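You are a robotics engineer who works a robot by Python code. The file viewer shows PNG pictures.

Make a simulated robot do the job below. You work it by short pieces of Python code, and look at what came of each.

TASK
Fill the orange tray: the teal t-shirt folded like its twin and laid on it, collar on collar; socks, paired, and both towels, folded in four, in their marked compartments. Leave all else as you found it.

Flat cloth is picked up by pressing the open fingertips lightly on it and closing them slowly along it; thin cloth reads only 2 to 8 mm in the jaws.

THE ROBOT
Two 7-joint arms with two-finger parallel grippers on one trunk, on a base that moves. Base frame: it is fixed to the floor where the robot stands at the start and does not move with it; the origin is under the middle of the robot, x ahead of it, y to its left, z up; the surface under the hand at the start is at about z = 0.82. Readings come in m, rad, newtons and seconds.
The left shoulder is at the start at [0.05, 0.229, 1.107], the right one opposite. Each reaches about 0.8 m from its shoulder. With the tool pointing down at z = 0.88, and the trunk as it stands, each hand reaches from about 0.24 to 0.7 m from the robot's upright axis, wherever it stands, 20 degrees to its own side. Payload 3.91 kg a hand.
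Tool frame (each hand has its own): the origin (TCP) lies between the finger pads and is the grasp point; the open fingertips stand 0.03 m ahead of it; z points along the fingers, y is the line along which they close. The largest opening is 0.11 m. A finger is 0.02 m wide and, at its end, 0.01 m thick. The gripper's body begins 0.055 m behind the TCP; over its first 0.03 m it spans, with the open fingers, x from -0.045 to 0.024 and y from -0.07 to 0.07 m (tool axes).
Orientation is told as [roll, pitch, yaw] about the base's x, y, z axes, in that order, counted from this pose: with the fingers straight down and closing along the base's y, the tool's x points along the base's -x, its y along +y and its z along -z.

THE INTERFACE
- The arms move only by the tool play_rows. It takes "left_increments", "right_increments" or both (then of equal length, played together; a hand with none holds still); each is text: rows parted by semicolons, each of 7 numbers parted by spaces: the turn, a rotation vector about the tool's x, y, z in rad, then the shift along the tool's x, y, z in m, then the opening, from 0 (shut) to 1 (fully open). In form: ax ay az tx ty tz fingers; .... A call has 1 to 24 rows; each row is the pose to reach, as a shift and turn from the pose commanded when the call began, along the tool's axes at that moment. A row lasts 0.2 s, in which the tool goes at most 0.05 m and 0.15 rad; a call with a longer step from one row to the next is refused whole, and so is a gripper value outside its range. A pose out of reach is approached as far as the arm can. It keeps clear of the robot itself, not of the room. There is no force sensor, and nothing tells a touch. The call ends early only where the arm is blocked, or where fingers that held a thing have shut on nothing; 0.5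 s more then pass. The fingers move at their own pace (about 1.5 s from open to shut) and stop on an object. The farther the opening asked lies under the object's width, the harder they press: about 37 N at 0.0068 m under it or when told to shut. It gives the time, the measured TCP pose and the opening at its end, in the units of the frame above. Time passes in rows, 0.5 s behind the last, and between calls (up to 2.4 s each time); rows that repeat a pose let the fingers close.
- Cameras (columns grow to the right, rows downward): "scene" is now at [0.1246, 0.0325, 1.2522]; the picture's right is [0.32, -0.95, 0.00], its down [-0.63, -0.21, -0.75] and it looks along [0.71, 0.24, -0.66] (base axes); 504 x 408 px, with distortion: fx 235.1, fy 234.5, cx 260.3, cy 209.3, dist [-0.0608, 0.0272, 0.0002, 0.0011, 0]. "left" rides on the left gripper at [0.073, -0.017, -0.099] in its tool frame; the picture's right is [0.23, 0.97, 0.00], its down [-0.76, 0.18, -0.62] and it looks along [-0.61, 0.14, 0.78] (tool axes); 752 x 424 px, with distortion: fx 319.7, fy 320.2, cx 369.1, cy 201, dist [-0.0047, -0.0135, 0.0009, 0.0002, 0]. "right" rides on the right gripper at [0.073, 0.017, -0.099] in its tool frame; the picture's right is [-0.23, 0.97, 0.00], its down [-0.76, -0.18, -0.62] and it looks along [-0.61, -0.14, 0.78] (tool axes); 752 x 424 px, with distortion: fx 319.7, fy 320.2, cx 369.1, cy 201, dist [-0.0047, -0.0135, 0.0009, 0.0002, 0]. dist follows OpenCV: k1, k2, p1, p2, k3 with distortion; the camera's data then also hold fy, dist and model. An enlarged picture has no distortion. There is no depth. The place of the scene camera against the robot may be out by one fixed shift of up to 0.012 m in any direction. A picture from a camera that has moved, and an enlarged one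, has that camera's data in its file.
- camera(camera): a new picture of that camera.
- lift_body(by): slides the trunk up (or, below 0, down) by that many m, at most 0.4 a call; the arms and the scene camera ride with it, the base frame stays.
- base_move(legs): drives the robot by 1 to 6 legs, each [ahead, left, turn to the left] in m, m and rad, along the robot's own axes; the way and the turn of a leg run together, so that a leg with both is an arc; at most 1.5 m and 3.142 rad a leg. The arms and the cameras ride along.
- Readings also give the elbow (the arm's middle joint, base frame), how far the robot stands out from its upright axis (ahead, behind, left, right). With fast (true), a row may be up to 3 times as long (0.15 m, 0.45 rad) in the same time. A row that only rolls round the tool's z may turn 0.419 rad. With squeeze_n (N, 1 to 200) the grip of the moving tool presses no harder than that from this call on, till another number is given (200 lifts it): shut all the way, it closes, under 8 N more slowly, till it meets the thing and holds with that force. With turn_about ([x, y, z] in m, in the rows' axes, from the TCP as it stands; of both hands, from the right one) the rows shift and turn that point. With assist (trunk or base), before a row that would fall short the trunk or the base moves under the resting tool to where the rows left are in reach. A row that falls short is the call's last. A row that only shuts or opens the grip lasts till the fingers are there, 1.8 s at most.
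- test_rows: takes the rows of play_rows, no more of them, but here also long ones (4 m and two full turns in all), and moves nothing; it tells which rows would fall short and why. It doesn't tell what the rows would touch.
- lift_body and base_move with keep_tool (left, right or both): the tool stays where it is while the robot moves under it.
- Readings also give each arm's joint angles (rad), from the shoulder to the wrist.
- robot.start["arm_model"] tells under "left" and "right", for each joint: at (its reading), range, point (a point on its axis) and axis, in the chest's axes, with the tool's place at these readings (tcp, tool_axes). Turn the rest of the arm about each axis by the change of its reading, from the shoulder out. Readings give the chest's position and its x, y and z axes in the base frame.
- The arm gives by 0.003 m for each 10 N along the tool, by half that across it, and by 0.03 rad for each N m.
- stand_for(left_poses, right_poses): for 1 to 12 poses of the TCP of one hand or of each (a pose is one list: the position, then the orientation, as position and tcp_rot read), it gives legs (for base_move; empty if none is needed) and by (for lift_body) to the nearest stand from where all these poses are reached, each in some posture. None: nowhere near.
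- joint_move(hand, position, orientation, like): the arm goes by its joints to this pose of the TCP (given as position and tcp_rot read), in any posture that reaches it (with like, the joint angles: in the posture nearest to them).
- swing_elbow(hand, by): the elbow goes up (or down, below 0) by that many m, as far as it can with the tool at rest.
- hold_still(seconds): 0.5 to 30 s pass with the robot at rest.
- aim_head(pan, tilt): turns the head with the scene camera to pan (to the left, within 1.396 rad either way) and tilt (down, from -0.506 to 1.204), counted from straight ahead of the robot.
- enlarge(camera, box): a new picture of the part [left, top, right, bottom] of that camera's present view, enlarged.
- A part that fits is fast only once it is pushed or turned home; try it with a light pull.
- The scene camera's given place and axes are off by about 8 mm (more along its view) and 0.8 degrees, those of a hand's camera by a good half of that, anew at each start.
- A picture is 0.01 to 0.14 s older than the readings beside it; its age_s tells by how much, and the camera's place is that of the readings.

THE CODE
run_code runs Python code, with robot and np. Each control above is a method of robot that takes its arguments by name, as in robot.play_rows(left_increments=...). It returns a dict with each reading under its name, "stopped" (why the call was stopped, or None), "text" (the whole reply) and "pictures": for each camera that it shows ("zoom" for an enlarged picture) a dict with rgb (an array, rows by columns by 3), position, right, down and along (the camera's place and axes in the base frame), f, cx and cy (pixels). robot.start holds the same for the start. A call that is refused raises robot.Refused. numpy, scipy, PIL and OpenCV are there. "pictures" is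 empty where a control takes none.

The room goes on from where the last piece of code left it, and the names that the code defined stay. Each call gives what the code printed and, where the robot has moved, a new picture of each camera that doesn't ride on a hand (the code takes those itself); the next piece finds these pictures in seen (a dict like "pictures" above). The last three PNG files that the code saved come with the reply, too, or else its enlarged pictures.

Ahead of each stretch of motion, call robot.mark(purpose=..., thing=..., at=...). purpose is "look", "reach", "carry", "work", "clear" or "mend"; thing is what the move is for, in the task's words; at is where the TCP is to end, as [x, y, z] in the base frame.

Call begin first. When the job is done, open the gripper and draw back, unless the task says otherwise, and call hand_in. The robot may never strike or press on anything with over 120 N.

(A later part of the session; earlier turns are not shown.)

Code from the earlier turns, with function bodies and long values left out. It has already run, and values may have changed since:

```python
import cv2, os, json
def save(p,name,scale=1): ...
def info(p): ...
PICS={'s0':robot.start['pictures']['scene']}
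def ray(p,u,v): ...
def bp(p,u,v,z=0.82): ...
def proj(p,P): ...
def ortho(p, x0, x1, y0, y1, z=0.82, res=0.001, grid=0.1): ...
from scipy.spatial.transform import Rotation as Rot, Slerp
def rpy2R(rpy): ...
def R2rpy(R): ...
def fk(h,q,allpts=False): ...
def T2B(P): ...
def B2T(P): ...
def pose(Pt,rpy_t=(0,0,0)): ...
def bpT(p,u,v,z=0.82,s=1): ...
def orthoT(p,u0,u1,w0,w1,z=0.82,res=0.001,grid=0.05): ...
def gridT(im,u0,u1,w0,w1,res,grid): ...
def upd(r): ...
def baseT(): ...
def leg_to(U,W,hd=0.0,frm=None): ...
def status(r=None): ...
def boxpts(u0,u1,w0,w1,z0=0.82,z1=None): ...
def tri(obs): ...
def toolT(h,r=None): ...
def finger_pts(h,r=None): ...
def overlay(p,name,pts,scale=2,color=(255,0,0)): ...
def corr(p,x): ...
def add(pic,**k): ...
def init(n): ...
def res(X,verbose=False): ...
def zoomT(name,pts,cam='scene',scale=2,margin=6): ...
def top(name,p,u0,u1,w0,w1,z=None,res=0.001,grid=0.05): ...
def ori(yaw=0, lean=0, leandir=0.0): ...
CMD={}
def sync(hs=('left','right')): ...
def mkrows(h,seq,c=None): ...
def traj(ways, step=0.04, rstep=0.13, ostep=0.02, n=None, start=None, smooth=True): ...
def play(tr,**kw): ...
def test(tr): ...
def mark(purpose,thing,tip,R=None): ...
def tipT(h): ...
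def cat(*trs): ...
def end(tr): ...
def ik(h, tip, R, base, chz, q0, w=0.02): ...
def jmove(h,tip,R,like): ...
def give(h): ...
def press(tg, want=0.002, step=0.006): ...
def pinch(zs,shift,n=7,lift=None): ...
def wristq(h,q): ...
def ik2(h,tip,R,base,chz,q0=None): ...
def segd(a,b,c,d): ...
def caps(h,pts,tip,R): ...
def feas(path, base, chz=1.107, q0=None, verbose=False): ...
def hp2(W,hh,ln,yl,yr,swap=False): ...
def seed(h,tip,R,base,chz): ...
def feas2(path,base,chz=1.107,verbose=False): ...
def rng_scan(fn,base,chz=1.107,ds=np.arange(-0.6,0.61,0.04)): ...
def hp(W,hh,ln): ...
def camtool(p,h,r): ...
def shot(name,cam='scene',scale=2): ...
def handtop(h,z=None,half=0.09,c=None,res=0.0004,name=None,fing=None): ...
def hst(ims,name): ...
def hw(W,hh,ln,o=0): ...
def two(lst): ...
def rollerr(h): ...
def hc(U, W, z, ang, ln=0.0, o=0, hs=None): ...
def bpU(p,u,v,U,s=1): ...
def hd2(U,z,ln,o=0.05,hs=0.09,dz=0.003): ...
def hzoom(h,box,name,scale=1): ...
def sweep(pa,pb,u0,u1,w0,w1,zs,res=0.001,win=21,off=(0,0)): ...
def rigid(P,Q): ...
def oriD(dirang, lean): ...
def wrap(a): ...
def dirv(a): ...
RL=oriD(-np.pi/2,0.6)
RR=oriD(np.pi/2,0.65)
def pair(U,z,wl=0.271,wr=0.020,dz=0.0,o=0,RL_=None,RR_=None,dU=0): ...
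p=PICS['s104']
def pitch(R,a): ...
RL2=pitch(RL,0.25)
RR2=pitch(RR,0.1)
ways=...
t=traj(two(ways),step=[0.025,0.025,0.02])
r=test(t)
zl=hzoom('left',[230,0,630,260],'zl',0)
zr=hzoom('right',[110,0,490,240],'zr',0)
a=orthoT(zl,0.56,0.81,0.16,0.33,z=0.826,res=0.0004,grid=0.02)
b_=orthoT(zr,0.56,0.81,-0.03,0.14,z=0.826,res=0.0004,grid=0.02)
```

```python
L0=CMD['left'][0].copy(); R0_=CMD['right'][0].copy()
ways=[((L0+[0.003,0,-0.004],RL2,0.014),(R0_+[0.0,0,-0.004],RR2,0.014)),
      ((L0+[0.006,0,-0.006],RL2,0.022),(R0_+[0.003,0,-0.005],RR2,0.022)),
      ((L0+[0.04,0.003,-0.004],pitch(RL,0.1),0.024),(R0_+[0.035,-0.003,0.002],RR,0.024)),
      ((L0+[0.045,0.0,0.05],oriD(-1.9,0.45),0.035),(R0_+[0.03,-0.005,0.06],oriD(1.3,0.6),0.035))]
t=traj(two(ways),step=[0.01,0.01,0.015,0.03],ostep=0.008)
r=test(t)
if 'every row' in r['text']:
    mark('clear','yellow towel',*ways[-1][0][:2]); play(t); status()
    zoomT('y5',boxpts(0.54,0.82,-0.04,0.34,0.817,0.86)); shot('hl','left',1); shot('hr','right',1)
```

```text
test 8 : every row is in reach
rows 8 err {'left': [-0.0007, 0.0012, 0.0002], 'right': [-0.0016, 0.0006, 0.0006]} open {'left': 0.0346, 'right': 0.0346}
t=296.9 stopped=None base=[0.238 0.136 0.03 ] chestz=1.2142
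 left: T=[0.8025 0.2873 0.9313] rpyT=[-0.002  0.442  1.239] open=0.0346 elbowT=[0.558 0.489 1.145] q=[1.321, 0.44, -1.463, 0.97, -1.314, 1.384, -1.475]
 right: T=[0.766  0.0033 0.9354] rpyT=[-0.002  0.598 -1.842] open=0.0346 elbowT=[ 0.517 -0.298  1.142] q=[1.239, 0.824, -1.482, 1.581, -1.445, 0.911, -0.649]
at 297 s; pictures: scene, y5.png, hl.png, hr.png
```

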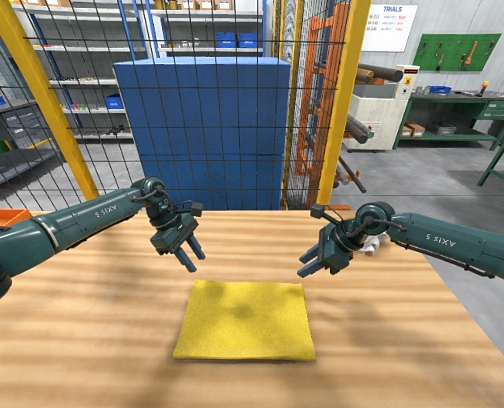

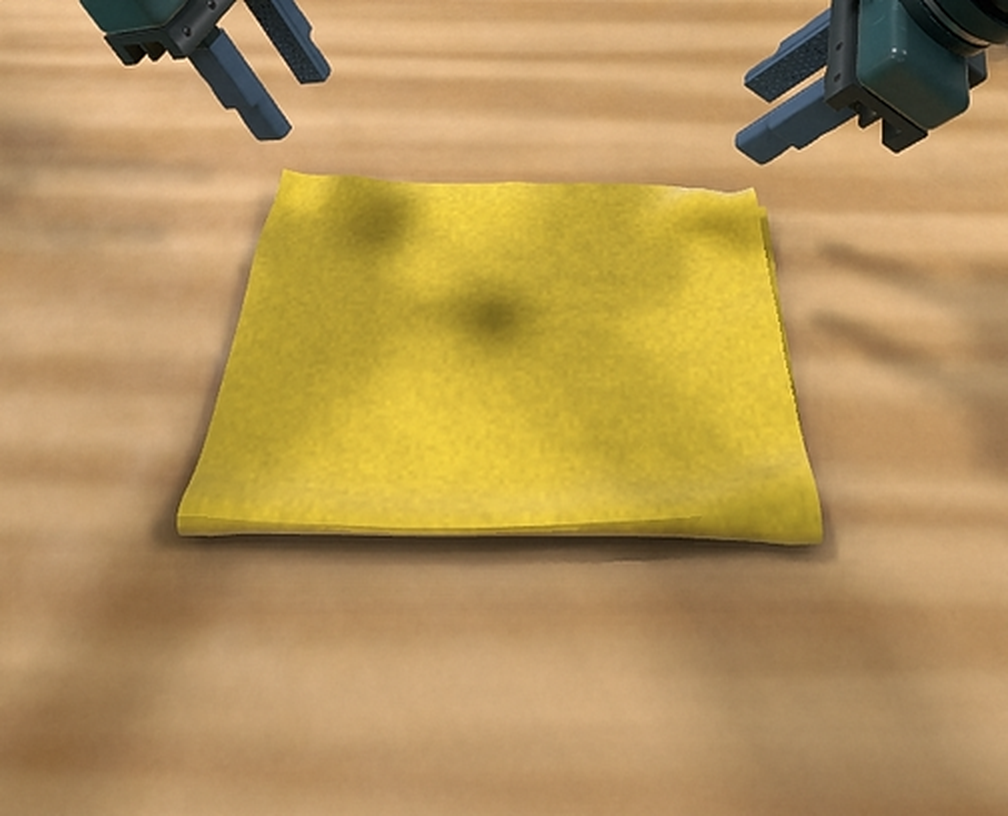

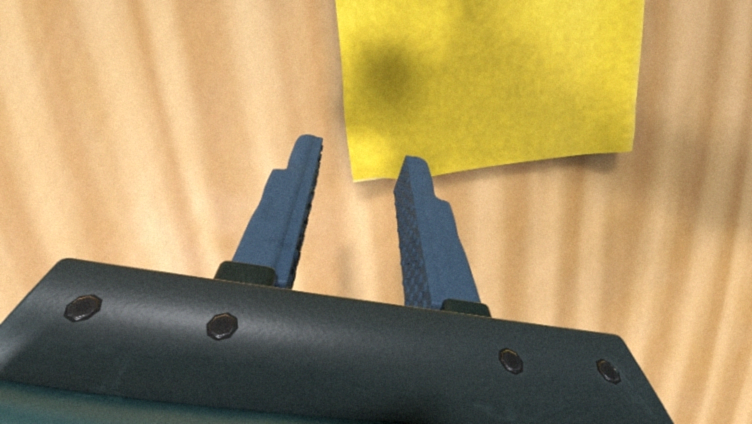

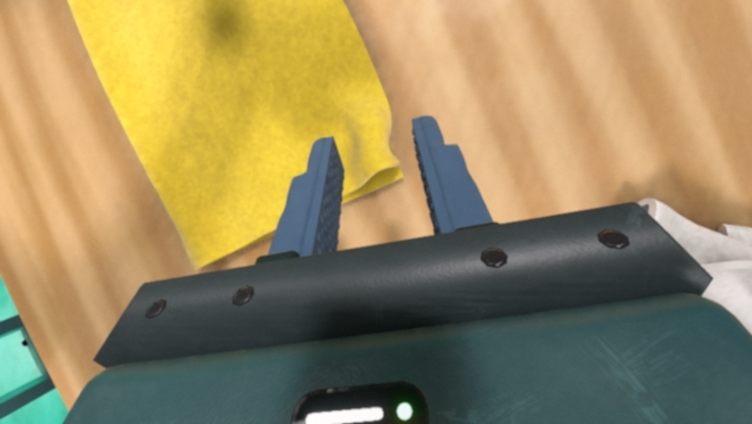

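```python
p=PICS['y5']
for nm,(u,v,z) in dict(FL=(283,171,0.826),FM=(520,183,0.826),FR=(752,189,0.832),FRlow=(765,208,0.821),NL=(178,520,0.832),NR=(822,535,0.832),NM=(500,532,0.826)).items(): print(nm,bpT(p,u,v,z,2).round(4))
print('hl',bpT(PICS['hl'],353,182,0.826).round(4),bpT(PICS['hl'],634,151,0.83).round(4),bpT(PICS['hl'],335,2,0.826).round(4),bpT(PICS['hl'],644,2,0.828).round(4))
print('hr',bpT(PICS['hr'],402,178,0.821).round(4),bpT(PICS['hr'],397,166,0.832).round(4),bpT(PICS['hr'],198,266,0.83).round(4),bpT(PICS['hr'],345,2,0.826).round(4),bpT(PICS['hr'],68,2,0.826).round(4))
def oriX(xdir,lin,fwd=0.0):
    # tool x toward table direction xdir, fingers leaning toward it by lin, then pitched toward +U by fwd
    return pitch(oriD(xdir,lin),-fwd)
# staggered pinch
for lL in (0.0,0.1,0.2):
  for chz in (1.214,1.15,1.1):
    print(lL,chz,feas2([{'left':([0.765,0.15,0.83],oriD(np.pi,lL)),'right':([0.607,0.155,0.83],oriD(0,0.45))}],baseT(),chz))
```

```text
FL [0.8063 0.3    0.826 ]
FM [0.7951 0.1519 0.826 ]
FR [0.784  0.0099 0.832 ]
FRlow [0.7783 0.0017 0.821 ]
NL [0.6056 0.3066 0.832 ]
NR [0.5937 0.0088 0.832 ]
NM [0.6001 0.1575 0.826 ]
hl [0.8017 0.2984 0.826 ] [0.5942 0.3031 0.83  ] [0.7978 0.1859 0.826 ] [0.5913 0.2028 0.828 ]
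hr [0.7727 0.0018 0.821 ] [0.7736 0.011  0.832 ] [0.5964 0.0107 0.83  ] [0.7914 0.1326 0.826 ] [0.5908 0.2545 0.826 ]
0.0 1.214 (np.float64(0.0), np.float64(0.12), np.float64(0.018))
0.0 1.15 (np.float64(0.0), np.float64(0.2), np.float64(0.018))
0.0 1.1 (np.float64(0.0), np.float64(0.16), np.float64(0.018))
0.1 1.214 (np.float64(0.0), np.float64(0.12), np.float64(0.03))
0.1 1.15 (np.float64(0.0), np.float64(0.2), np.float64(0.03))
0.1 1.1 (np.float64(0.0), np.float64(0.16), np.float64(0.03))
0.2 1.214 (np.float64(0.0), np.float64(0.12), np.float64(0.044))
0.2 1.15 (np.float64(0.0), np.float64(0.2), np.float64(0.044))
0.2 1.1 (np.float64(0.0), np.float64(0.16), np.float64(0.044))
at 297 s; pictures: none, as the robot has not moved
```

```python
for lL,lR in ((0.2,0.45),(0.25,0.5),(0.3,0.55)):
  for chz in (1.214,1.13):
    print(lL,lR,chz,feas2([{'left':([0.758,0.151,0.83],oriD(np.pi-0.035,lL)),'right':([0.62,0.156,0.83],oriD(-0.035,lR))}],baseT(),chz))
def trayposes(U,z,fwd,lL=0.25,lR=0.5,Wc=1.47,s=0.138):
    return {'left':(np.array([U,Wc+s/2,z]),oriX(-np.pi/2,lL,fwd)),'right':(np.array([U,Wc-s/2,z]),oriX(np.pi/2,lR,fwd))}
for Wb,hd in ((1.25,0.0),(1.235,0.08),(1.225,0.15),(1.21,0.22)):
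  for chz in (1.214,1.13):
    path=[trayposes(0.80,1.05,0.3),trayposes(0.9,1.04,0.6),trayposes(0.99,1.0,0.8),trayposes(0.99,0.96,0.8),trayposes(0.93,0.9,0.55),trayposes(0.875,0.85,0.3)]
    print(Wb,hd,chz,feas2(path,[0.245,Wb,hd],chz),[feas2([p_],[0.245,Wb,hd],chz)[1] for p_ in path])
```

```text
0.2 0.45 1.214 (np.float64(0.0), np.float64(0.13), np.float64(0.024))
0.2 0.45 1.13 (np.float64(0.0), np.float64(0.19), np.float64(0.024))
0.25 0.5 1.214 (np.float64(0.0), np.float64(0.08), np.float64(0.039))
0.25 0.5 1.13 (np.float64(0.0), np.float64(0.15), np.float64(0.039))
0.3 0.55 1.214 (np.float64(0.0127), np.float64(0.0), np.float64(0.054))
0.3 0.55 1.13 (np.float64(0.0), np.float64(0.13), np.float64(0.054))
1.25 0.0 1.214 (np.float64(0.1227), np.float64(0.0), np.float64(0.039)) [np.float64(0.44), np.float64(0.34), np.float64(0.0), np.float64(0.0), np.float64(0.0), np.float64(0.0)]
1.25 0.0 1.13 (np.float64(0.1078), np.float64(0.0), np.float64(0.039)) [np.float64(0.42), np.float64(0.32), np.float64(0.0), np.float64(0.0), np.float64(0.09), np.float64(0.19)]
1.235 0.08 1.214 (np.float64(0.0604), np.float64(0.0), np.float64(0.039)) [np.float64(0.51), np.float64(0.43), np.float64(0.0), np.float64(0.0), np.float64(0.0), np.float64(0.02)]
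1.235 0.08 1.13 (np.float64(0.0169), np.float64(0.0), np.float64(0.039)) [np.float64(0.49), np.float64(0.41), np.float64(0.0), np.float64(0.0), np.float64(0.27), np.float64(0.31)]
1.225 0.15 1.214 (np.float64(0.0215), np.float64(0.0), np.float64(0.039)) [np.float64(0.59), np.float64(0.51), np.float64(0.11), np.float64(0.0), np.float64(0.21), np.float64(0.23)]
1.225 0.15 1.13 (np.float64(0.0002), np.float64(0.19), np.float64(0.039)) [np.float64(0.56), np.float64(0.5), np.float64(0.2), np.float64(0.19), np.float64(0.4), np.float64(0.42)]
1.21 0.22 1.214 (np.float64(0.0645), np.float64(0.0), np.float64(0.039)) [np.float64(0.65), np.float64(0.58), np.float64(0.0), np.float64(0.0), np.float64(0.0), np.float64(0.0)]
1.21 0.22 1.13 (np.float64(0.0401), np.float64(0.0), np.float64(0.039)) [np.float64(0.55), np.float64(0.57), np.float64(0.0), np.float64(0.0), np.float64(0.24), np.float64(0.28)]
at 297 s; pictures: none, as the robot has not moved
```

```python
aM=-0.035
RL=oriD(np.pi+aM,0.24); RR=oriD(aM,0.52)
gL=np.array([0.758,0.151,0.835]); gR=np.array([0.62,0.156,0.835])
mark('reach','yellow towel',gL,RL)
upd(robot.lift_body(by=-0.085,keep_tool='both')); sync()
ways=[((np.array([0.79,0.235,0.90]),oriD(-2.45,0.35),0.05),(np.array([0.68,0.07,0.90]),oriD(0.7,0.55),0.05)),
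      ((gL+[0.002,0.003,0.025],RL,0.06),(gR+[-0.003,-0.003,0.025],RR,0.06))]
t=traj(two(ways),step=0.035,rstep=0.135)
print(feas2([{h:t[h][i][:2] for h in t} for i in range(len(t['left']))],baseT(),1.13))
tt=cat(t,traj({'left':[(gL-[0,0,0.012],RL,0.06)],'right':[(gR-[0,0,0.012],RR,0.06)]},start=end(t)))
r=test(tt)
if 'every row' in r['text']:
    play(t); status()
    zoomT('y6',boxpts(0.54,0.82,-0.04,0.34,0.817,0.9)); shot('hl','left',1); shot('hr','right',1)
```

```text
(np.float64(0.0001), np.float64(0.15), np.float64(0.045))
test 11 : every row is in reach
rows 10 err {'left': [-0.0004, -0.0006, -0.0007], 'right': [-0.0, 0.0001, -0.0001]} open {'left': 0.0598, 'right': 0.0598}
t=301.3 stopped=None base=[0.238 0.136 0.03 ] chestz=1.1284
 left: T=[0.7666 0.153  0.8885] rpyT=[ 0.002  0.237 -0.038] open=0.0598 elbowT=[0.591 0.354 1.098] q=[1.475, -0.009, -1.593, 0.831, -1.463, 1.662, -2.368]
 right: T=[0.6021 0.1535 0.886 ] rpyT=[-0.005  0.518  3.1  ] open=0.0598 elbowT=[ 0.596 -0.131  1.056] q=[1.339, 0.225, -1.658, 2.115, -2.323, 1.763, 1.925]
at 301 s; pictures: scene, y6.png, hl.png, hr.png
```

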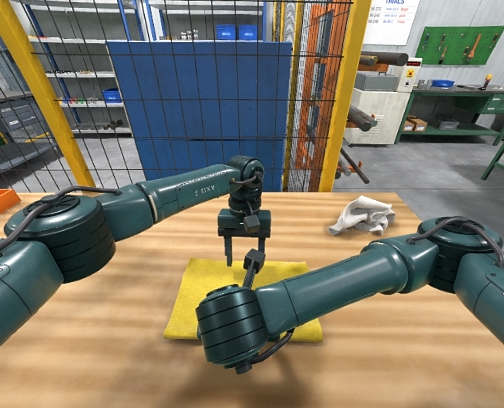

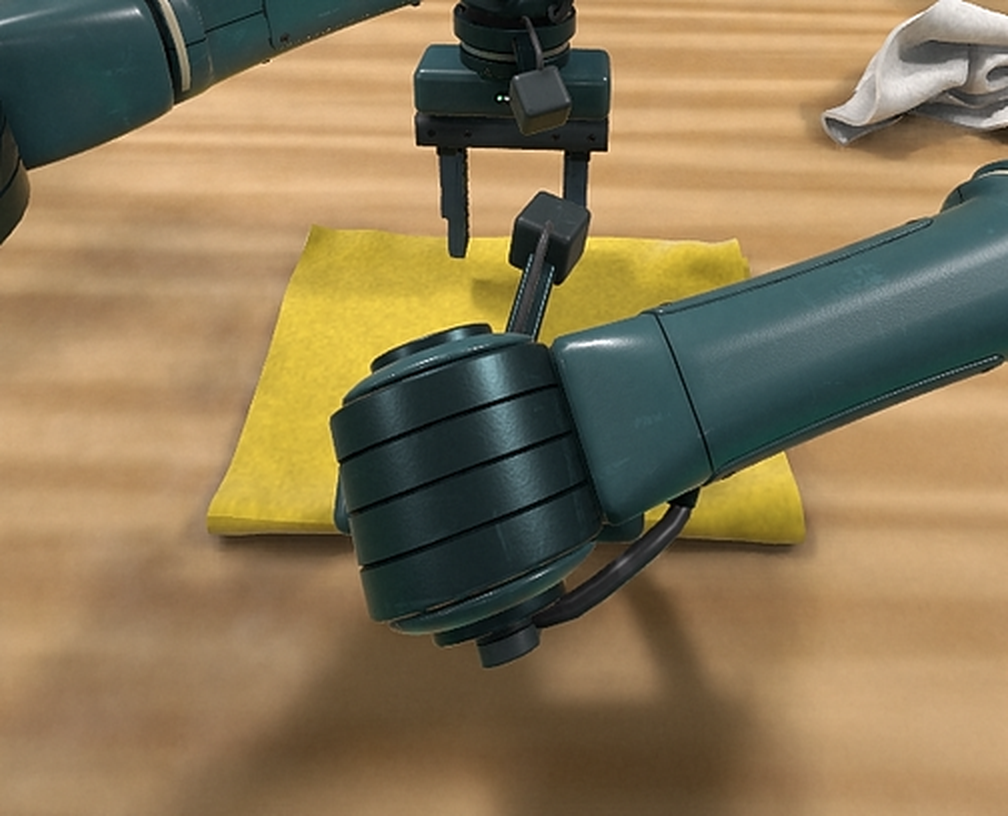

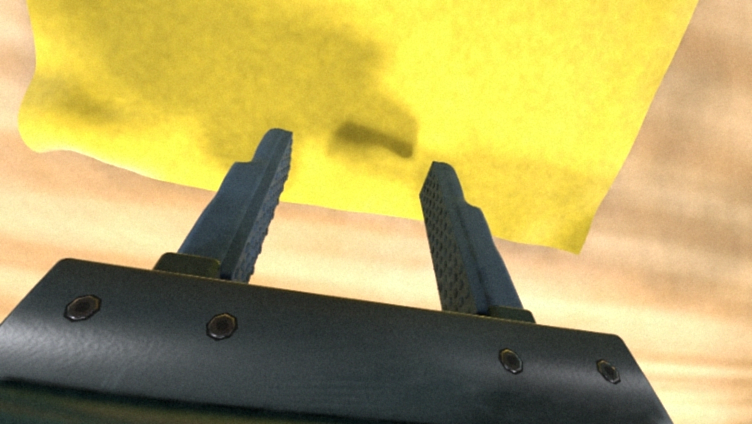

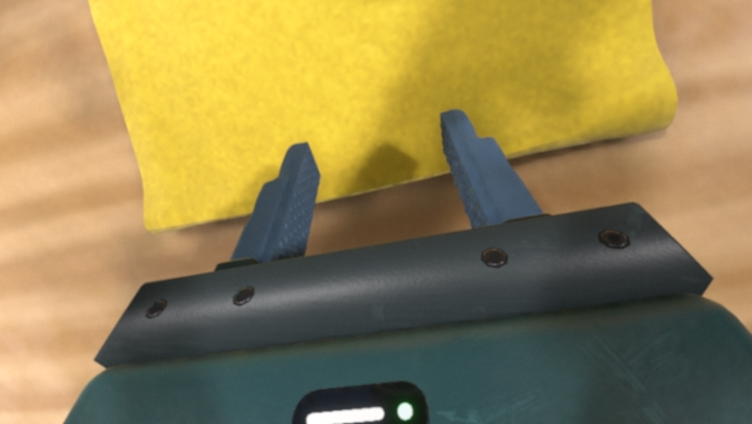

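```python
pl=PICS['hl']; pr=PICS['hr']
A=bpT(pl,580,254,0.826); B=bpT(pl,655,85,0.826); C=bpT(pl,32,20,0.826); D=bpT(pl,350,210,0.826); print('L',A.round(4),B.round(4),C.round(4),D.round(4))
A=bpT(pr,146,230,0.826); B=bpT(pr,105,60,0.826); C=bpT(pr,655,20,0.826); D=bpT(pr,390,186,0.823);E=bpT(pr,668,127,0.823); print('R',A.round(4),B.round(4),C.round(4),D.round(4),E.round(4))
hst([handtop('left',0.826,0.17,res=0.0006),handtop('right',0.826,0.17,res=0.0006)],'a')
```

```text
L [0.8087 0.3134 0.826 ] [0.7017 0.3048 0.826 ] [ 7.287e-01 -6.000e-04  8.260e-01] [0.8007 0.1573 0.826 ]
R [0.6019 0.3165 0.826 ] [0.7094 0.3065 0.826 ] [0.6462 0.0055 0.826 ] [0.594  0.1538 0.823 ] [0.592  0.0039 0.823 ]
at 301 s; pictures: a.png
```

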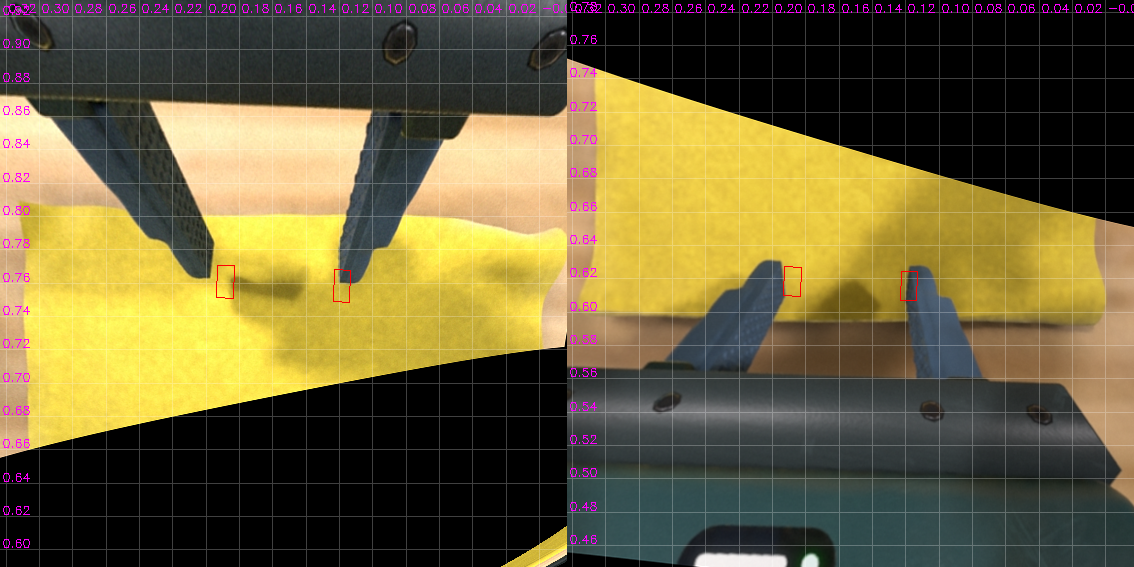

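```python
gL=np.array([0.759,0.152,0.831]); gR=np.array([0.621,0.156,0.829])
t=traj({'left':[(gL+[0,0,0.01],RL,0.06),(gL,RL,0.06)],'right':[(gR+[0,0,0.01],RR,0.06),(gR,RR,0.06)]},step=[0.015,0.005])
play(t); print({h:give(h).round(4) for h in ('left','right')})
for k in range(3):
    low=[h for h in ('left','right') if give(h)<0.0022]
    if not low: break
    play(traj({h:[(CMD[h][0]-[0,0,0.003],CMD[h][1],CMD[h][2])] for h in low},n=1))
print({h:(tipT(h).round(4),give(h).round(4),rollerr(h)) for h in ('left','right')})
shot('hl','left',1); shot('hr','right',1)
```

```text
rows 4 err {'left': [-0.0001, -0.0006, 0.0013], 'right': [-0.0002, 0.0001, 0.0012]} open {'left': 0.0598, 'right': 0.0598}
{'left': np.float64(0.0013), 'right': np.float64(0.0012)}
rows 1 err {'left': [-0.0001, -0.0007, 0.0033], 'right': [-0.0005, -0.0001, 0.0031]} open {'left': 0.0598, 'right': 0.0598}
{'left': (array([0.7589, 0.1513, 0.8313]), np.float64(0.0033), array([-0.0001, -0.004 ,  0.001 ])), 'right': (array([0.6205, 0.1559, 0.8291]), np.float64(0.0031), array([ 0.0059, -0.0042,  0.0011]))}
at 303 s; pictures: scene, hl.png, hr.png
```

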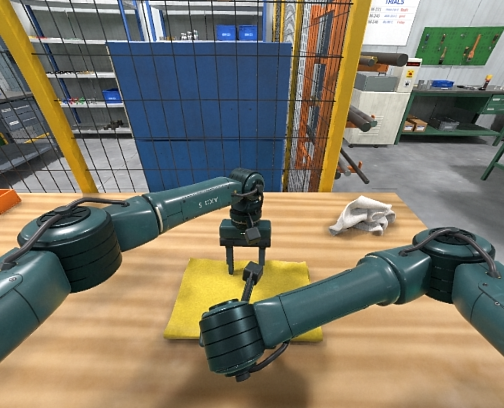

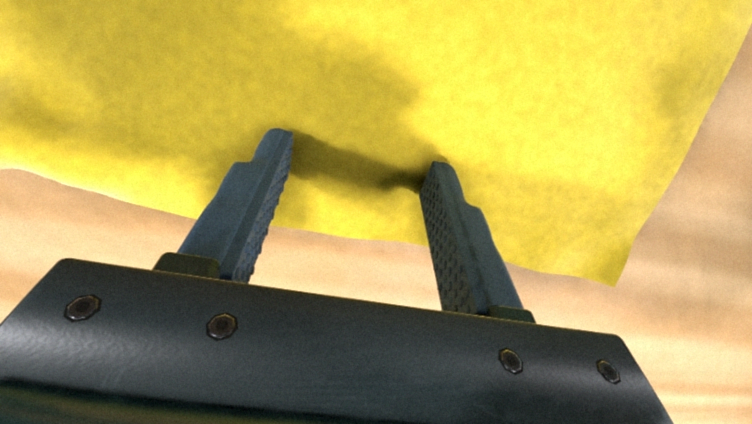

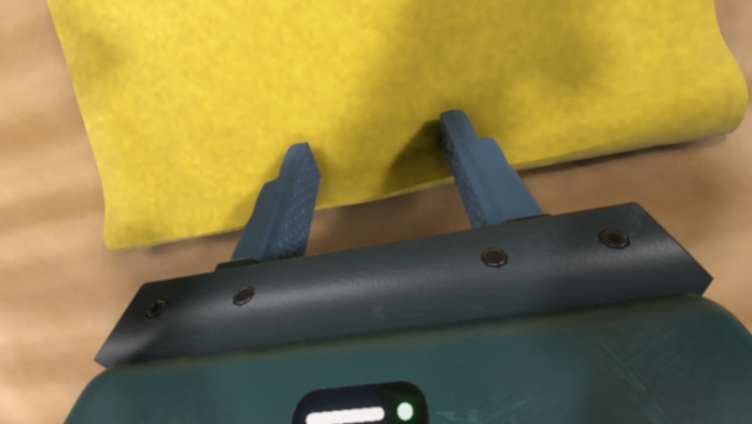

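```python
mark('work','yellow towel',CMD['left'][0]+[0,0,0.035],RL)
pinch({'left':0.8278,'right':0.8258},{'left':(0,0),'right':(0,0)},n=11,lift={'left':[0,0,0.035],'right':[0,0,0.035]})
status()
zoomT('y6',boxpts(0.54,0.82,-0.04,0.34,0.817,0.9)); shot('hl','left',1); shot('hr','right',1)
```

```text
rows 17 err {'left': [-0.0012, -0.0007, -0.0004], 'right': [-0.0001, -0.0002, -0.0004]} open {'left': 0.0086, 'right': 0.0086}
t=313.3 stopped=None base=[0.238 0.136 0.03 ] chestz=1.1282
 left: T=[0.7651 0.151  0.8915] rpyT=[ 0.     0.246 -0.039] open=0.0086 elbowT=[0.591 0.352 1.099] q=[1.478, -0.014, -1.588, 0.826, -1.457, 1.672, -2.368]
 right: T=[0.606  0.1562 0.8864] rpyT=[-0.007  0.52   3.102] open=0.0086 elbowT=[ 0.596 -0.13   1.055] q=[1.333, 0.222, -1.648, 2.101, -2.328, 1.759, 1.906]
at 313 s; pictures: scene, y6.png, hl.png, hr.png
```

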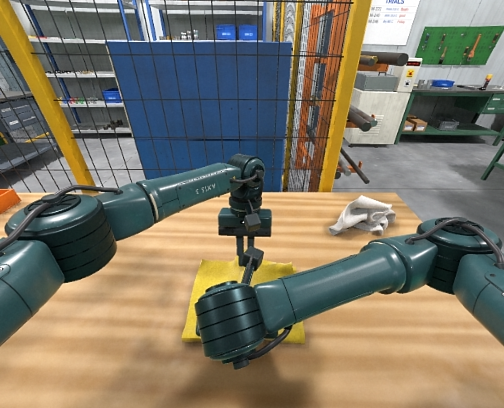

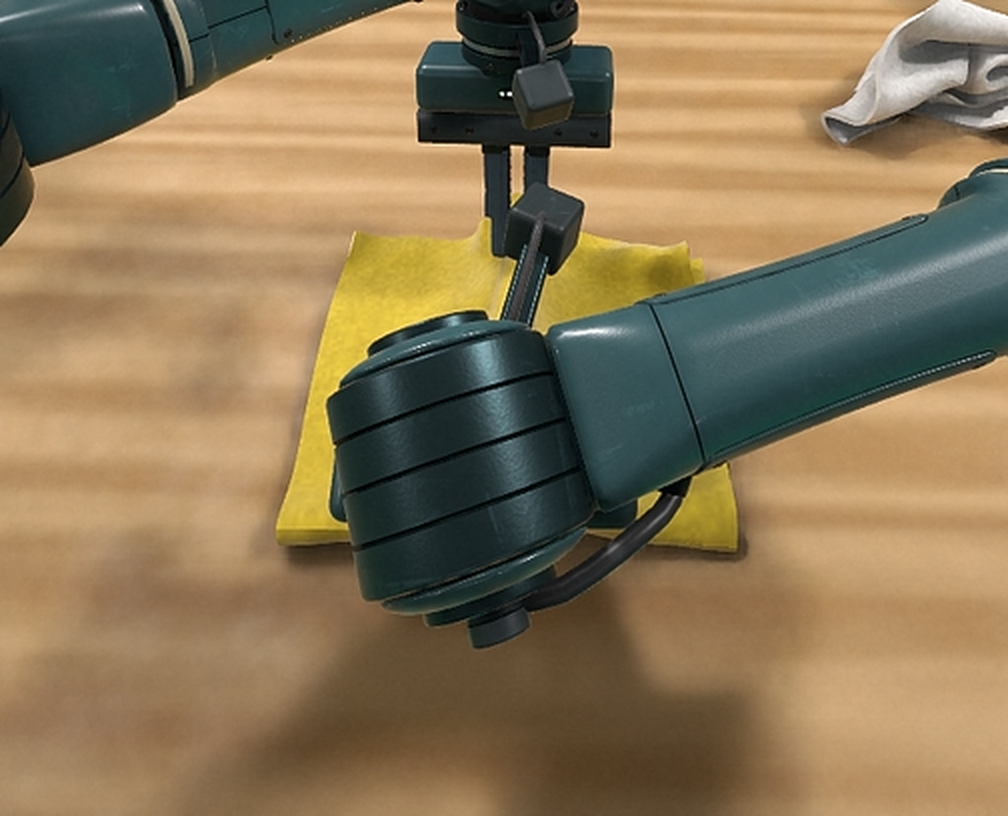

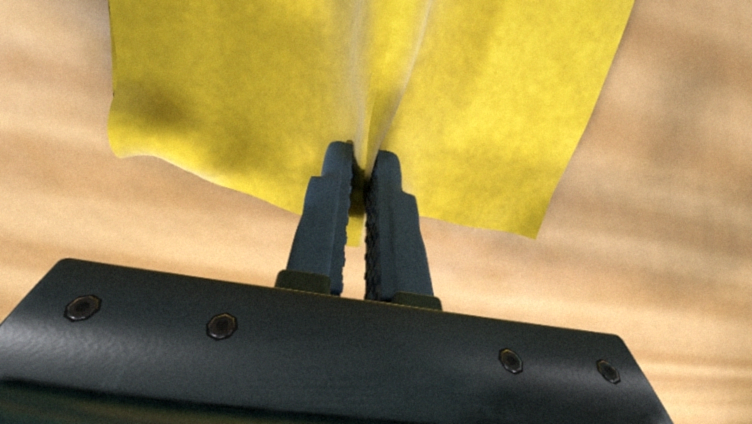

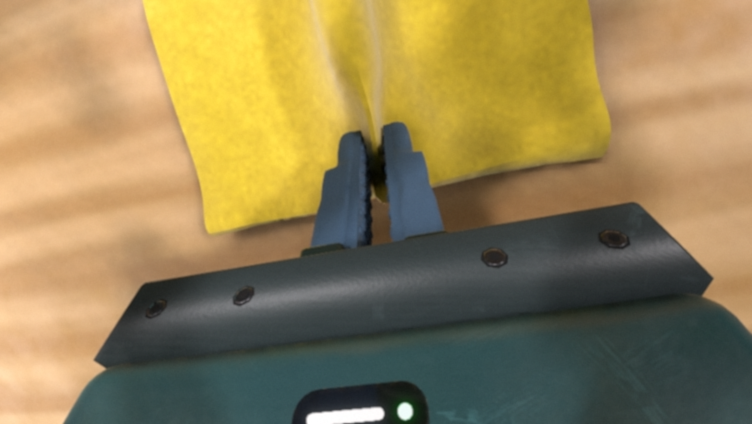

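```python
def pairpose(c,phi,fwd=0.0,lL=0.24,lR=0.52,s=0.138,o=0,dz=0.002):
    # phi: direction from right tip to left tip; fwd: pitch of the fingers toward (phi-90deg)
    d=dirv(phi); P=Rot.from_rotvec(-fwd*d).as_matrix()
    return ((np.array(c)+d*s/2+[0,0,dz/2],P@oriD(phi+np.pi,lL),o),(np.array(c)-d*s/2-[0,0,dz/2],P@oriD(phi,lR),o))
print(pairpose([0.8,1.47,1.0],np.pi/2,0.5)[0][1][:,2].round(2))
c0=(CMD['left'][0]+CMD['right'][0])/2
ways=[pairpose([c0[0],c0[1],0.915],aM),pairpose([c0[0]+0.003,c0[1]+0.003,0.965],aM+0.06),pairpose([0.71,0.18,1.0],0.35,0.03),pairpose([0.745,0.225,1.025],0.75,0.1),pairpose([0.785,0.27,1.035],1.12,0.2),pairpose([0.81,0.305,1.04],np.pi/2-0.12,0.3)]
t=traj(two(ways),step=0.03,rstep=0.11)
print(feas2([{h:t[h][i][:2] for h in t} for i in range(len(t['left']))],baseT(),1.13))
print([round(np.linalg.norm(a[0]-b[0]),4) for a,b in zip(t['left'],t['right'])])
r=test(t)
if 'every row' in r['text']:
    mark('carry','yellow towel',*ways[-1][0][:2]); play(t); status()
    zoomT('y7',boxpts(0.76,0.86,0.15,0.45,0.87,1.1)); shot('hl','left',1); shot('hr','right',1)
```

```text
[ 0.47 -0.24 -0.85]
(np.float64(0.0), np.float64(0.12), np.float64(0.039))
[np.float64(0.138), np.float64(0.138), np.float64(0.138), np.float64(0.1378), np.float64(0.1371), np.float64(0.1374), np.float64(0.1385), np.float64(0.1387), np.float64(0.1382), np.float64(0.1379), np.float64(0.1383), np.float64(0.1386), np.float64(0.1385), np.float64(0.1379), np.float64(0.1376), np.float64(0.1378), np.float64(0.138)]
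test 17 : every row is in reach
rows 17 err {'left': [0.0003, -0.0025, 0.0001], 'right': [-0.0002, 0.0018, 0.0015]} open {'left': 0.0079, 'right': 0.0076}
t=317.4 stopped=None base=[0.238 0.136 0.03 ] chestz=1.128
 left: T=[0.811  0.3795 1.0688] rpyT=[-0.309  0.243  1.37 ] open=0.0079 elbowT=[0.51  0.575 1.166] q=[1.717, 0.766, -1.426, 1.361, -1.414, 1.457, -1.15]
 right: T=[0.7922 0.2239 1.0651] rpyT=[ 0.344  0.51  -1.517] open=0.0076 elbowT=[ 0.603 -0.131  1.159] q=[1.662, 0.223, -1.398, 1.361, -1.642, 1.18, -0.339]
at 318 s; pictures: scene, y7.png, hl.png, hr.png
```

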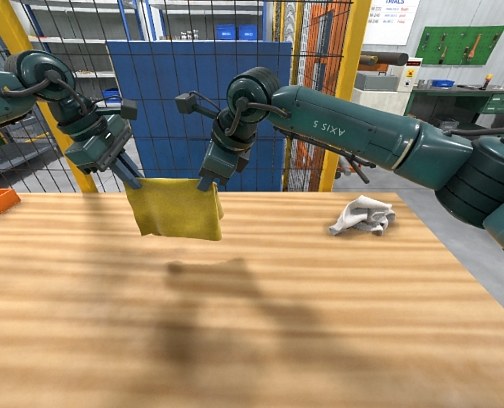

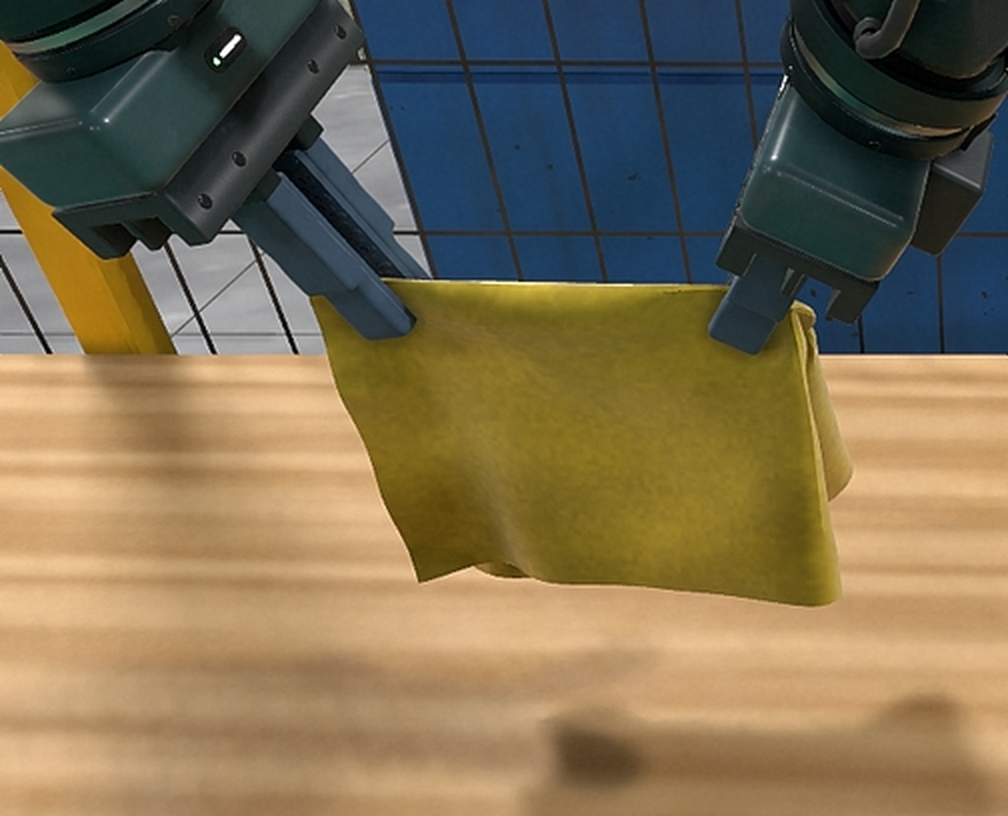

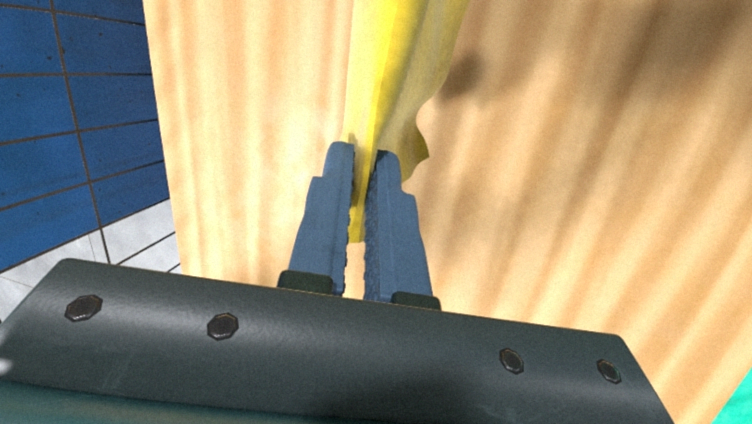

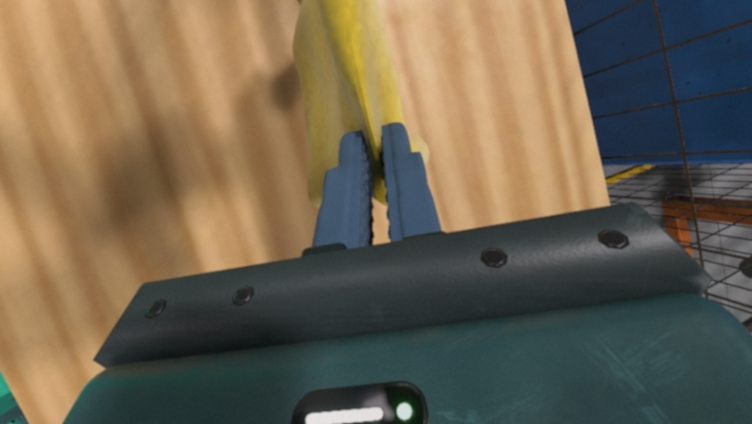

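```python
mark('carry','yellow towel',[0.80,1.54,1.04])
l1=leg_to(0.232,0.80,0.06); l2=leg_to(0.246,1.228,0.15,frm=[0.232,0.80,0.06])
r=upd(robot.base_move(legs=[l1,l2])); sync(); print(r['stopped'])
upd(robot.aim_head(pan=0.15,tilt=0.66)); status()
shot('s105','scene',2); shot('hl','left',1); shot('hr','right',1)
```

```text
None
t=329.5 stopped=None base=[0.252 1.227 0.149] chestz=1.1282
 left: T=[0.7872 1.5381 1.069 ] rpyT=[-0.309  0.244  1.483] open=0.0079 elbowT=[0.465 1.697 1.165] q=[1.716, 0.766, -1.424, 1.361, -1.414, 1.457, -1.152]
 right: T=[0.7874 1.3827 1.065 ] rpyT=[ 0.346  0.513 -1.401] open=0.0072 elbowT=[0.642 1.007 1.158] q=[1.658, 0.223, -1.398, 1.363, -1.646, 1.178, -0.335]
at 329 s; pictures: scene, s105.png, hl.png, hr.png
```

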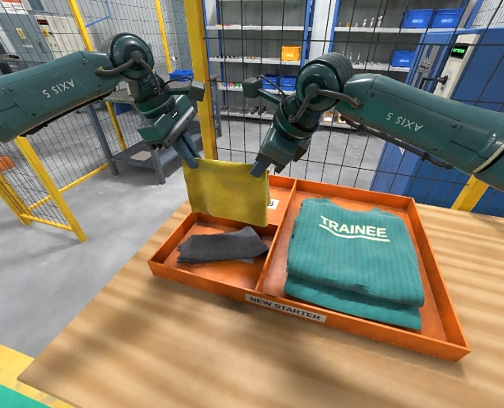

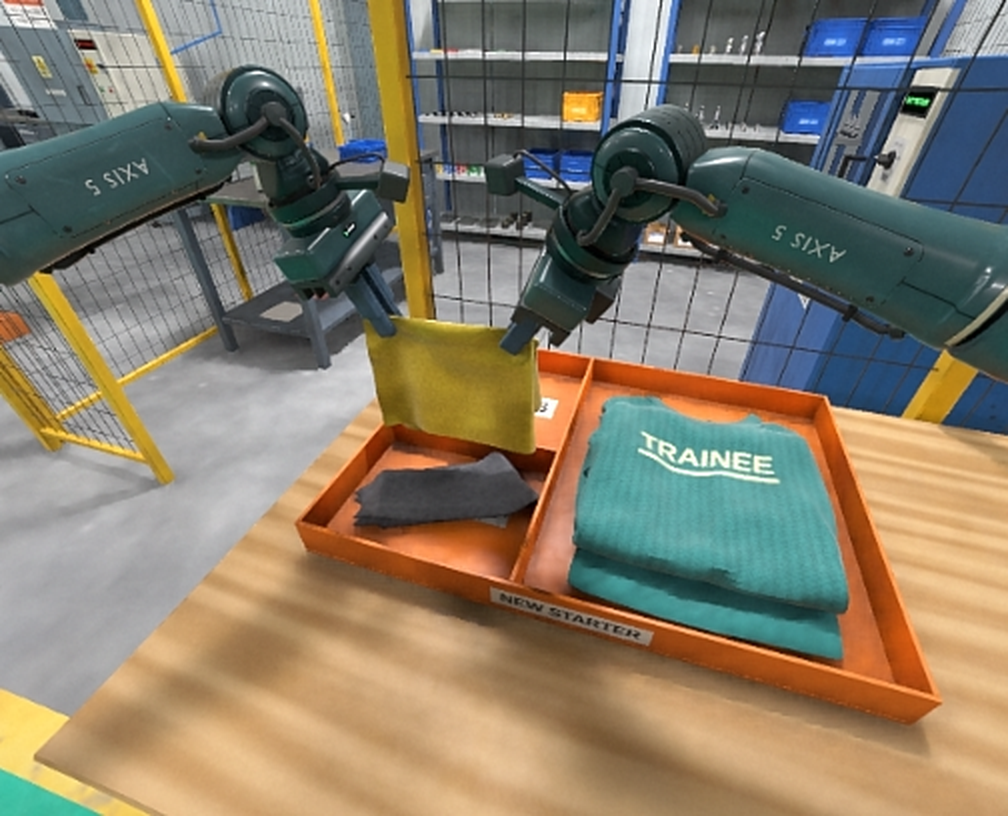

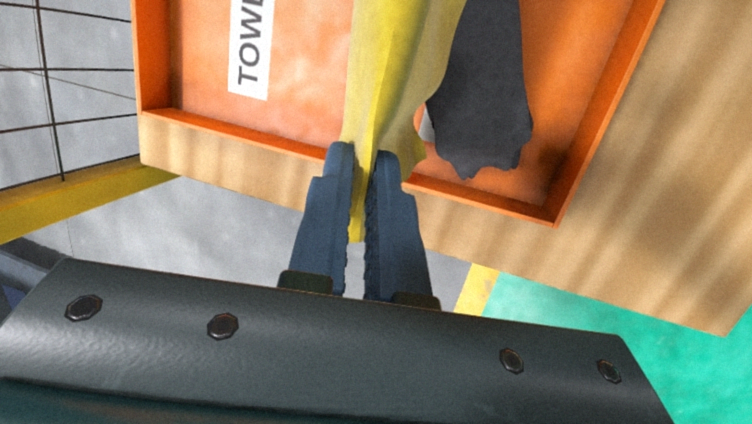

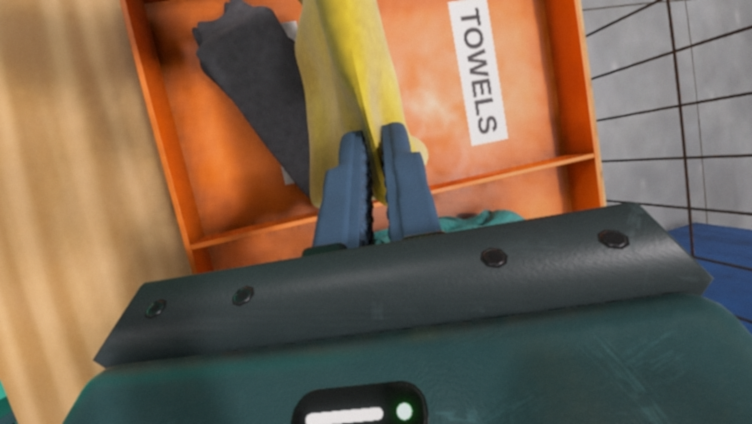

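```python
pl=PICS['hl']; pr=PICS['hr']; p=PICS['s105']
print('hl far-left corner top',bpT(pl,139,113,0.8665).round(3),'near-left',bpT(pl,556,226,0.8665).round(3),'div',bpT(pl,405,183,0.8665).round(3))
print('hr divider far',bpT(pr,594,155,0.8665).round(3),'near',bpT(pr,190,246,0.8665).round(3))
print('scene',bpT(p,590,359,0.8665,2).round(3),bpT(p,556,452,0.8665,2).round(3),bpT(p,385,425,0.8665,2).round(3))
print(CMD['left'][0],CMD['right'][0])
for nm,(u,v) in dict(TL=(363,317),TR=(536,333),BL=(385,424),BR=(533,454)).items(): print(nm,np.round(bpU(p,u,v,0.795,2),3))
b=baseT(); H=np.pi/2
for U in (1.0,1.015,1.03):
  for fw in (0.8,0.95):
    for lL in (0.24,0.1):
      a,c=pairpose([U,1.47,0.955],H,fw,lL=lL,s=0.132)
      print(U,fw,lL,[feas2([{h:x[:2]}],b,chz)[:2] for chz in (1.128,1.08) for h,x in (('left',a),('right',c))])
```

```text
hl far-left corner top [1.104 1.598 0.866] near-left [0.636 1.591 0.866] div [0.784 1.591 0.866]
hr divider far [1.085 1.349 0.866] near [0.638 1.35  0.866]
scene [1.086 1.351 0.866] [0.838 1.351 0.866] [0.821 1.59  0.866]
[0.79597221 1.53073063 1.0408605 ] [0.79499345 1.39690126 1.03986931]
TL [0.795 1.569 1.044]
TR [0.795 1.372 1.055]
BL [0.795 1.57  0.893]
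BR [0.795 1.37  0.895]
1.0 0.8 0.24 [(np.float64(0.0), np.float64(0.27)), (np.float64(0.0), np.float64(0.13)), (np.float64(0.0), np.float64(0.26)), (np.float64(0.0), np.float64(0.16))]
1.0 0.8 0.1 [(np.float64(0.0), np.float64(0.38)), (np.float64(0.0), np.float64(0.13)), (np.float64(0.0), np.float64(0.38)), (np.float64(0.0), np.float64(0.16))]
1.0 0.95 0.24 [(np.float64(0.0), np.float64(0.47)), (np.float64(0.0), np.float64(0.34)), (np.float64(0.0), np.float64(0.49)), (np.float64(0.0), np.float64(0.37))]
1.0 0.95 0.1 [(np.float64(0.0), np.float64(0.57)), (np.float64(0.0), np.float64(0.34)), (np.float64(0.0), np.float64(0.58)), (np.float64(0.0), np.float64(0.37))]
1.015 0.8 0.24 [(np.float64(0.0054), np.float64(0.0)), (np.float64(0.066), np.float64(0.0)), (np.float64(0.0061), np.float64(0.0)), (np.float64(0.0562), np.float64(0.0))]
1.015 0.8 0.1 [(np.float64(0.0), np.float64(0.19)), (np.float64(0.066), np.float64(0.0)), (np.float64(0.0), np.float64(0.18)), (np.float64(0.0562), np.float64(0.0))]
1.015 0.95 0.24 [(np.float64(0.0), np.float64(0.32)), (np.float64(0.0), np.float64(0.15)), (np.float64(0.0), np.float64(0.34)), (np.float64(0.0), np.float64(0.2))]
1.015 0.95 0.1 [(np.float64(0.0), np.float64(0.43)), (np.float64(0.0), np.float64(0.15)), (np.float64(0.0), np.float64(0.45)), (np.float64(0.0), np.float64(0.2))]
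1.03 0.8 0.24 [(np.float64(0.0495), np.float64(0.0)), (np.float64(0.0765), np.float64(0.0)), (np.float64(0.0536), np.float64(0.0)), (np.float64(0.07), np.float64(0.0))]
1.03 0.8 0.1 [(np.float64(0.0529), np.float64(0.0)), (np.float64(0.0765), np.float64(0.0)), (np.float64(0.0546), np.float64(0.0)), (np.float64(0.07), np.float64(0.0))]
1.03 0.95 0.24 [(np.float64(0.0), np.float64(0.09)), (np.float64(0.0597), np.float64(0.0)), (np.float64(0.0), np.float64(0.13)), (np.float64(0.0354), np.float64(0.0))]
1.03 0.95 0.1 [(np.float64(0.0), np.float64(0.26)), (np.float64(0.0597), np.float64(0.0)), (np.float64(0.0), np.float64(0.28)), (np.float64(0.0354), np.float64(0.0))]
at 329 s; pictures: none, as the robot has not moved
```

```python
Wc=1.467
def tp(U,z,fw,o=0,s=0.130,Wc_=None): return pairpose([U,Wc if Wc_ is None else Wc_,z],H,fw,s=s,o=o)
ways=[tp(0.86,1.035,0.47),tp(0.94,1.015,0.72),tp(1.003,0.975,0.93),tp(1.013,0.95,0.95)]
t=traj(two(ways),step=[0.03,0.03,0.025,0.015],rstep=0.1)
t2=traj(two([tp(0.995,0.922,0.85),tp(0.955,0.885,0.52),tp(0.912,0.85,0.22)]),step=0.015,rstep=0.09,start=end(t))
r=test(cat(t,t2))
if 'every row' in r['text']:
    mark('carry','yellow towel',*tp(0.912,0.85,0.22)[0][:2]); play(t); status()
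    zoomT('y8',boxpts(0.84,1.1,1.33,1.61,0.82,1.0)); shot('hl','left',1); shot('hr','right',1)
```

```text
test 20 : left hand would fall short: row 20 (row 20: the arm is stretched; short by 0.012 m and 0.07 rad; no clear posture reaches the last pose from here; it does with the base 0.1 m ahead and 0.0 to the left; it does with the tool turned by [0.105, -0.506, 0.122] rad about the base axes; with assist the robot looks for a place from which the rows are in reach)
right hand would fall short: row 20 (row 20: the arm is stretched; short by 0.005 m and 0.035 rad; the last pose is in reach with the trunk moved by -0.05 m; with assist the robot looks for a place from which the rows are in reach)
at 329 s; pictures: scene
```

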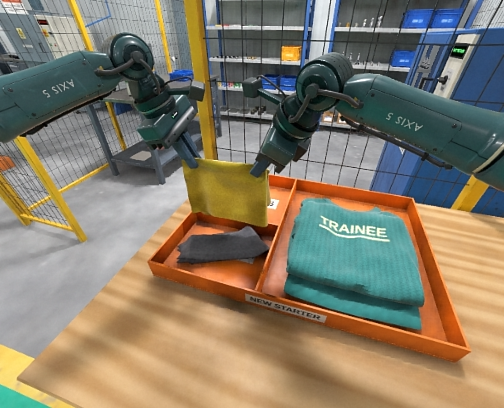

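```python
print('shirt edge',bpT(pr,490,211,0.865).round(3),bpT(pr,445,220,0.865).round(3),bpT(p,577,490,0.865,2).round(3),bpT(p,574,540,0.865,2).round(3))
Wc=1.472
ways=[tp(0.86,1.035,0.47),tp(0.94,1.015,0.72),tp(1.003,0.975,0.93),tp(1.013,0.95,0.95)]
t=traj(two(ways),step=[0.03,0.03,0.025,0.015],rstep=0.1)
lay=[tp(0.995,0.922,0.85),tp(0.955,0.888,0.61),tp(0.905,0.857,0.36)]
t2=traj(two(lay),step=0.015,rstep=0.09,start=end(t))
print([feas2([{'left':a[:2],'right':c[:2]}],baseT(),1.128) for a,c in lay])
r=test(cat(t,t2))
if 'every row' in r['text']:
    mark('carry','yellow towel',*lay[-1][0][:2]); play(t); status()
    zoomT('y8',boxpts(0.84,1.1,1.33,1.61,0.82,1.0)); shot('hl','left',1); shot('hr','right',1)
```

```text
shirt edge [0.946 1.313 0.865] [0.892 1.316 0.865] [0.782 1.312 0.865] [0.709 1.3   0.865]
[(np.float64(0.0), np.float64(0.21), np.float64(0.032)), (np.float64(0.0), np.float64(0.27), np.float64(0.032)), (np.float64(0.0), np.float64(0.34), np.float64(0.032))]
test 19 : every row is in reach
rows 10 err {'left': [-0.0003, -0.0, 0.0], 'right': [-0.0006, 0.0005, 0.0002]} open {'left': 0.0076, 'right': 0.0068}
t=332.3 stopped=None base=[0.252 1.227 0.149] chestz=1.1282
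 left: T=[0.9889 1.544  0.968 ] rpyT=[-0.963  0.136  1.375] open=0.0076 elbowT=[0.539 1.602 1.082] q=[1.398, 0.377, -1.306, 0.654, -1.567, 0.618, -1.723]
 right: T=[0.9914 1.3925 0.9645] rpyT=[ 1.009  0.297 -1.133] open=0.0068 elbowT=[0.624 1.111 1.089] q=[1.438, -0.117, -1.51, 0.469, -1.929, 0.466, -0.956]
at 332 s; pictures: scene, y8.png, hl.png, hr.png
```

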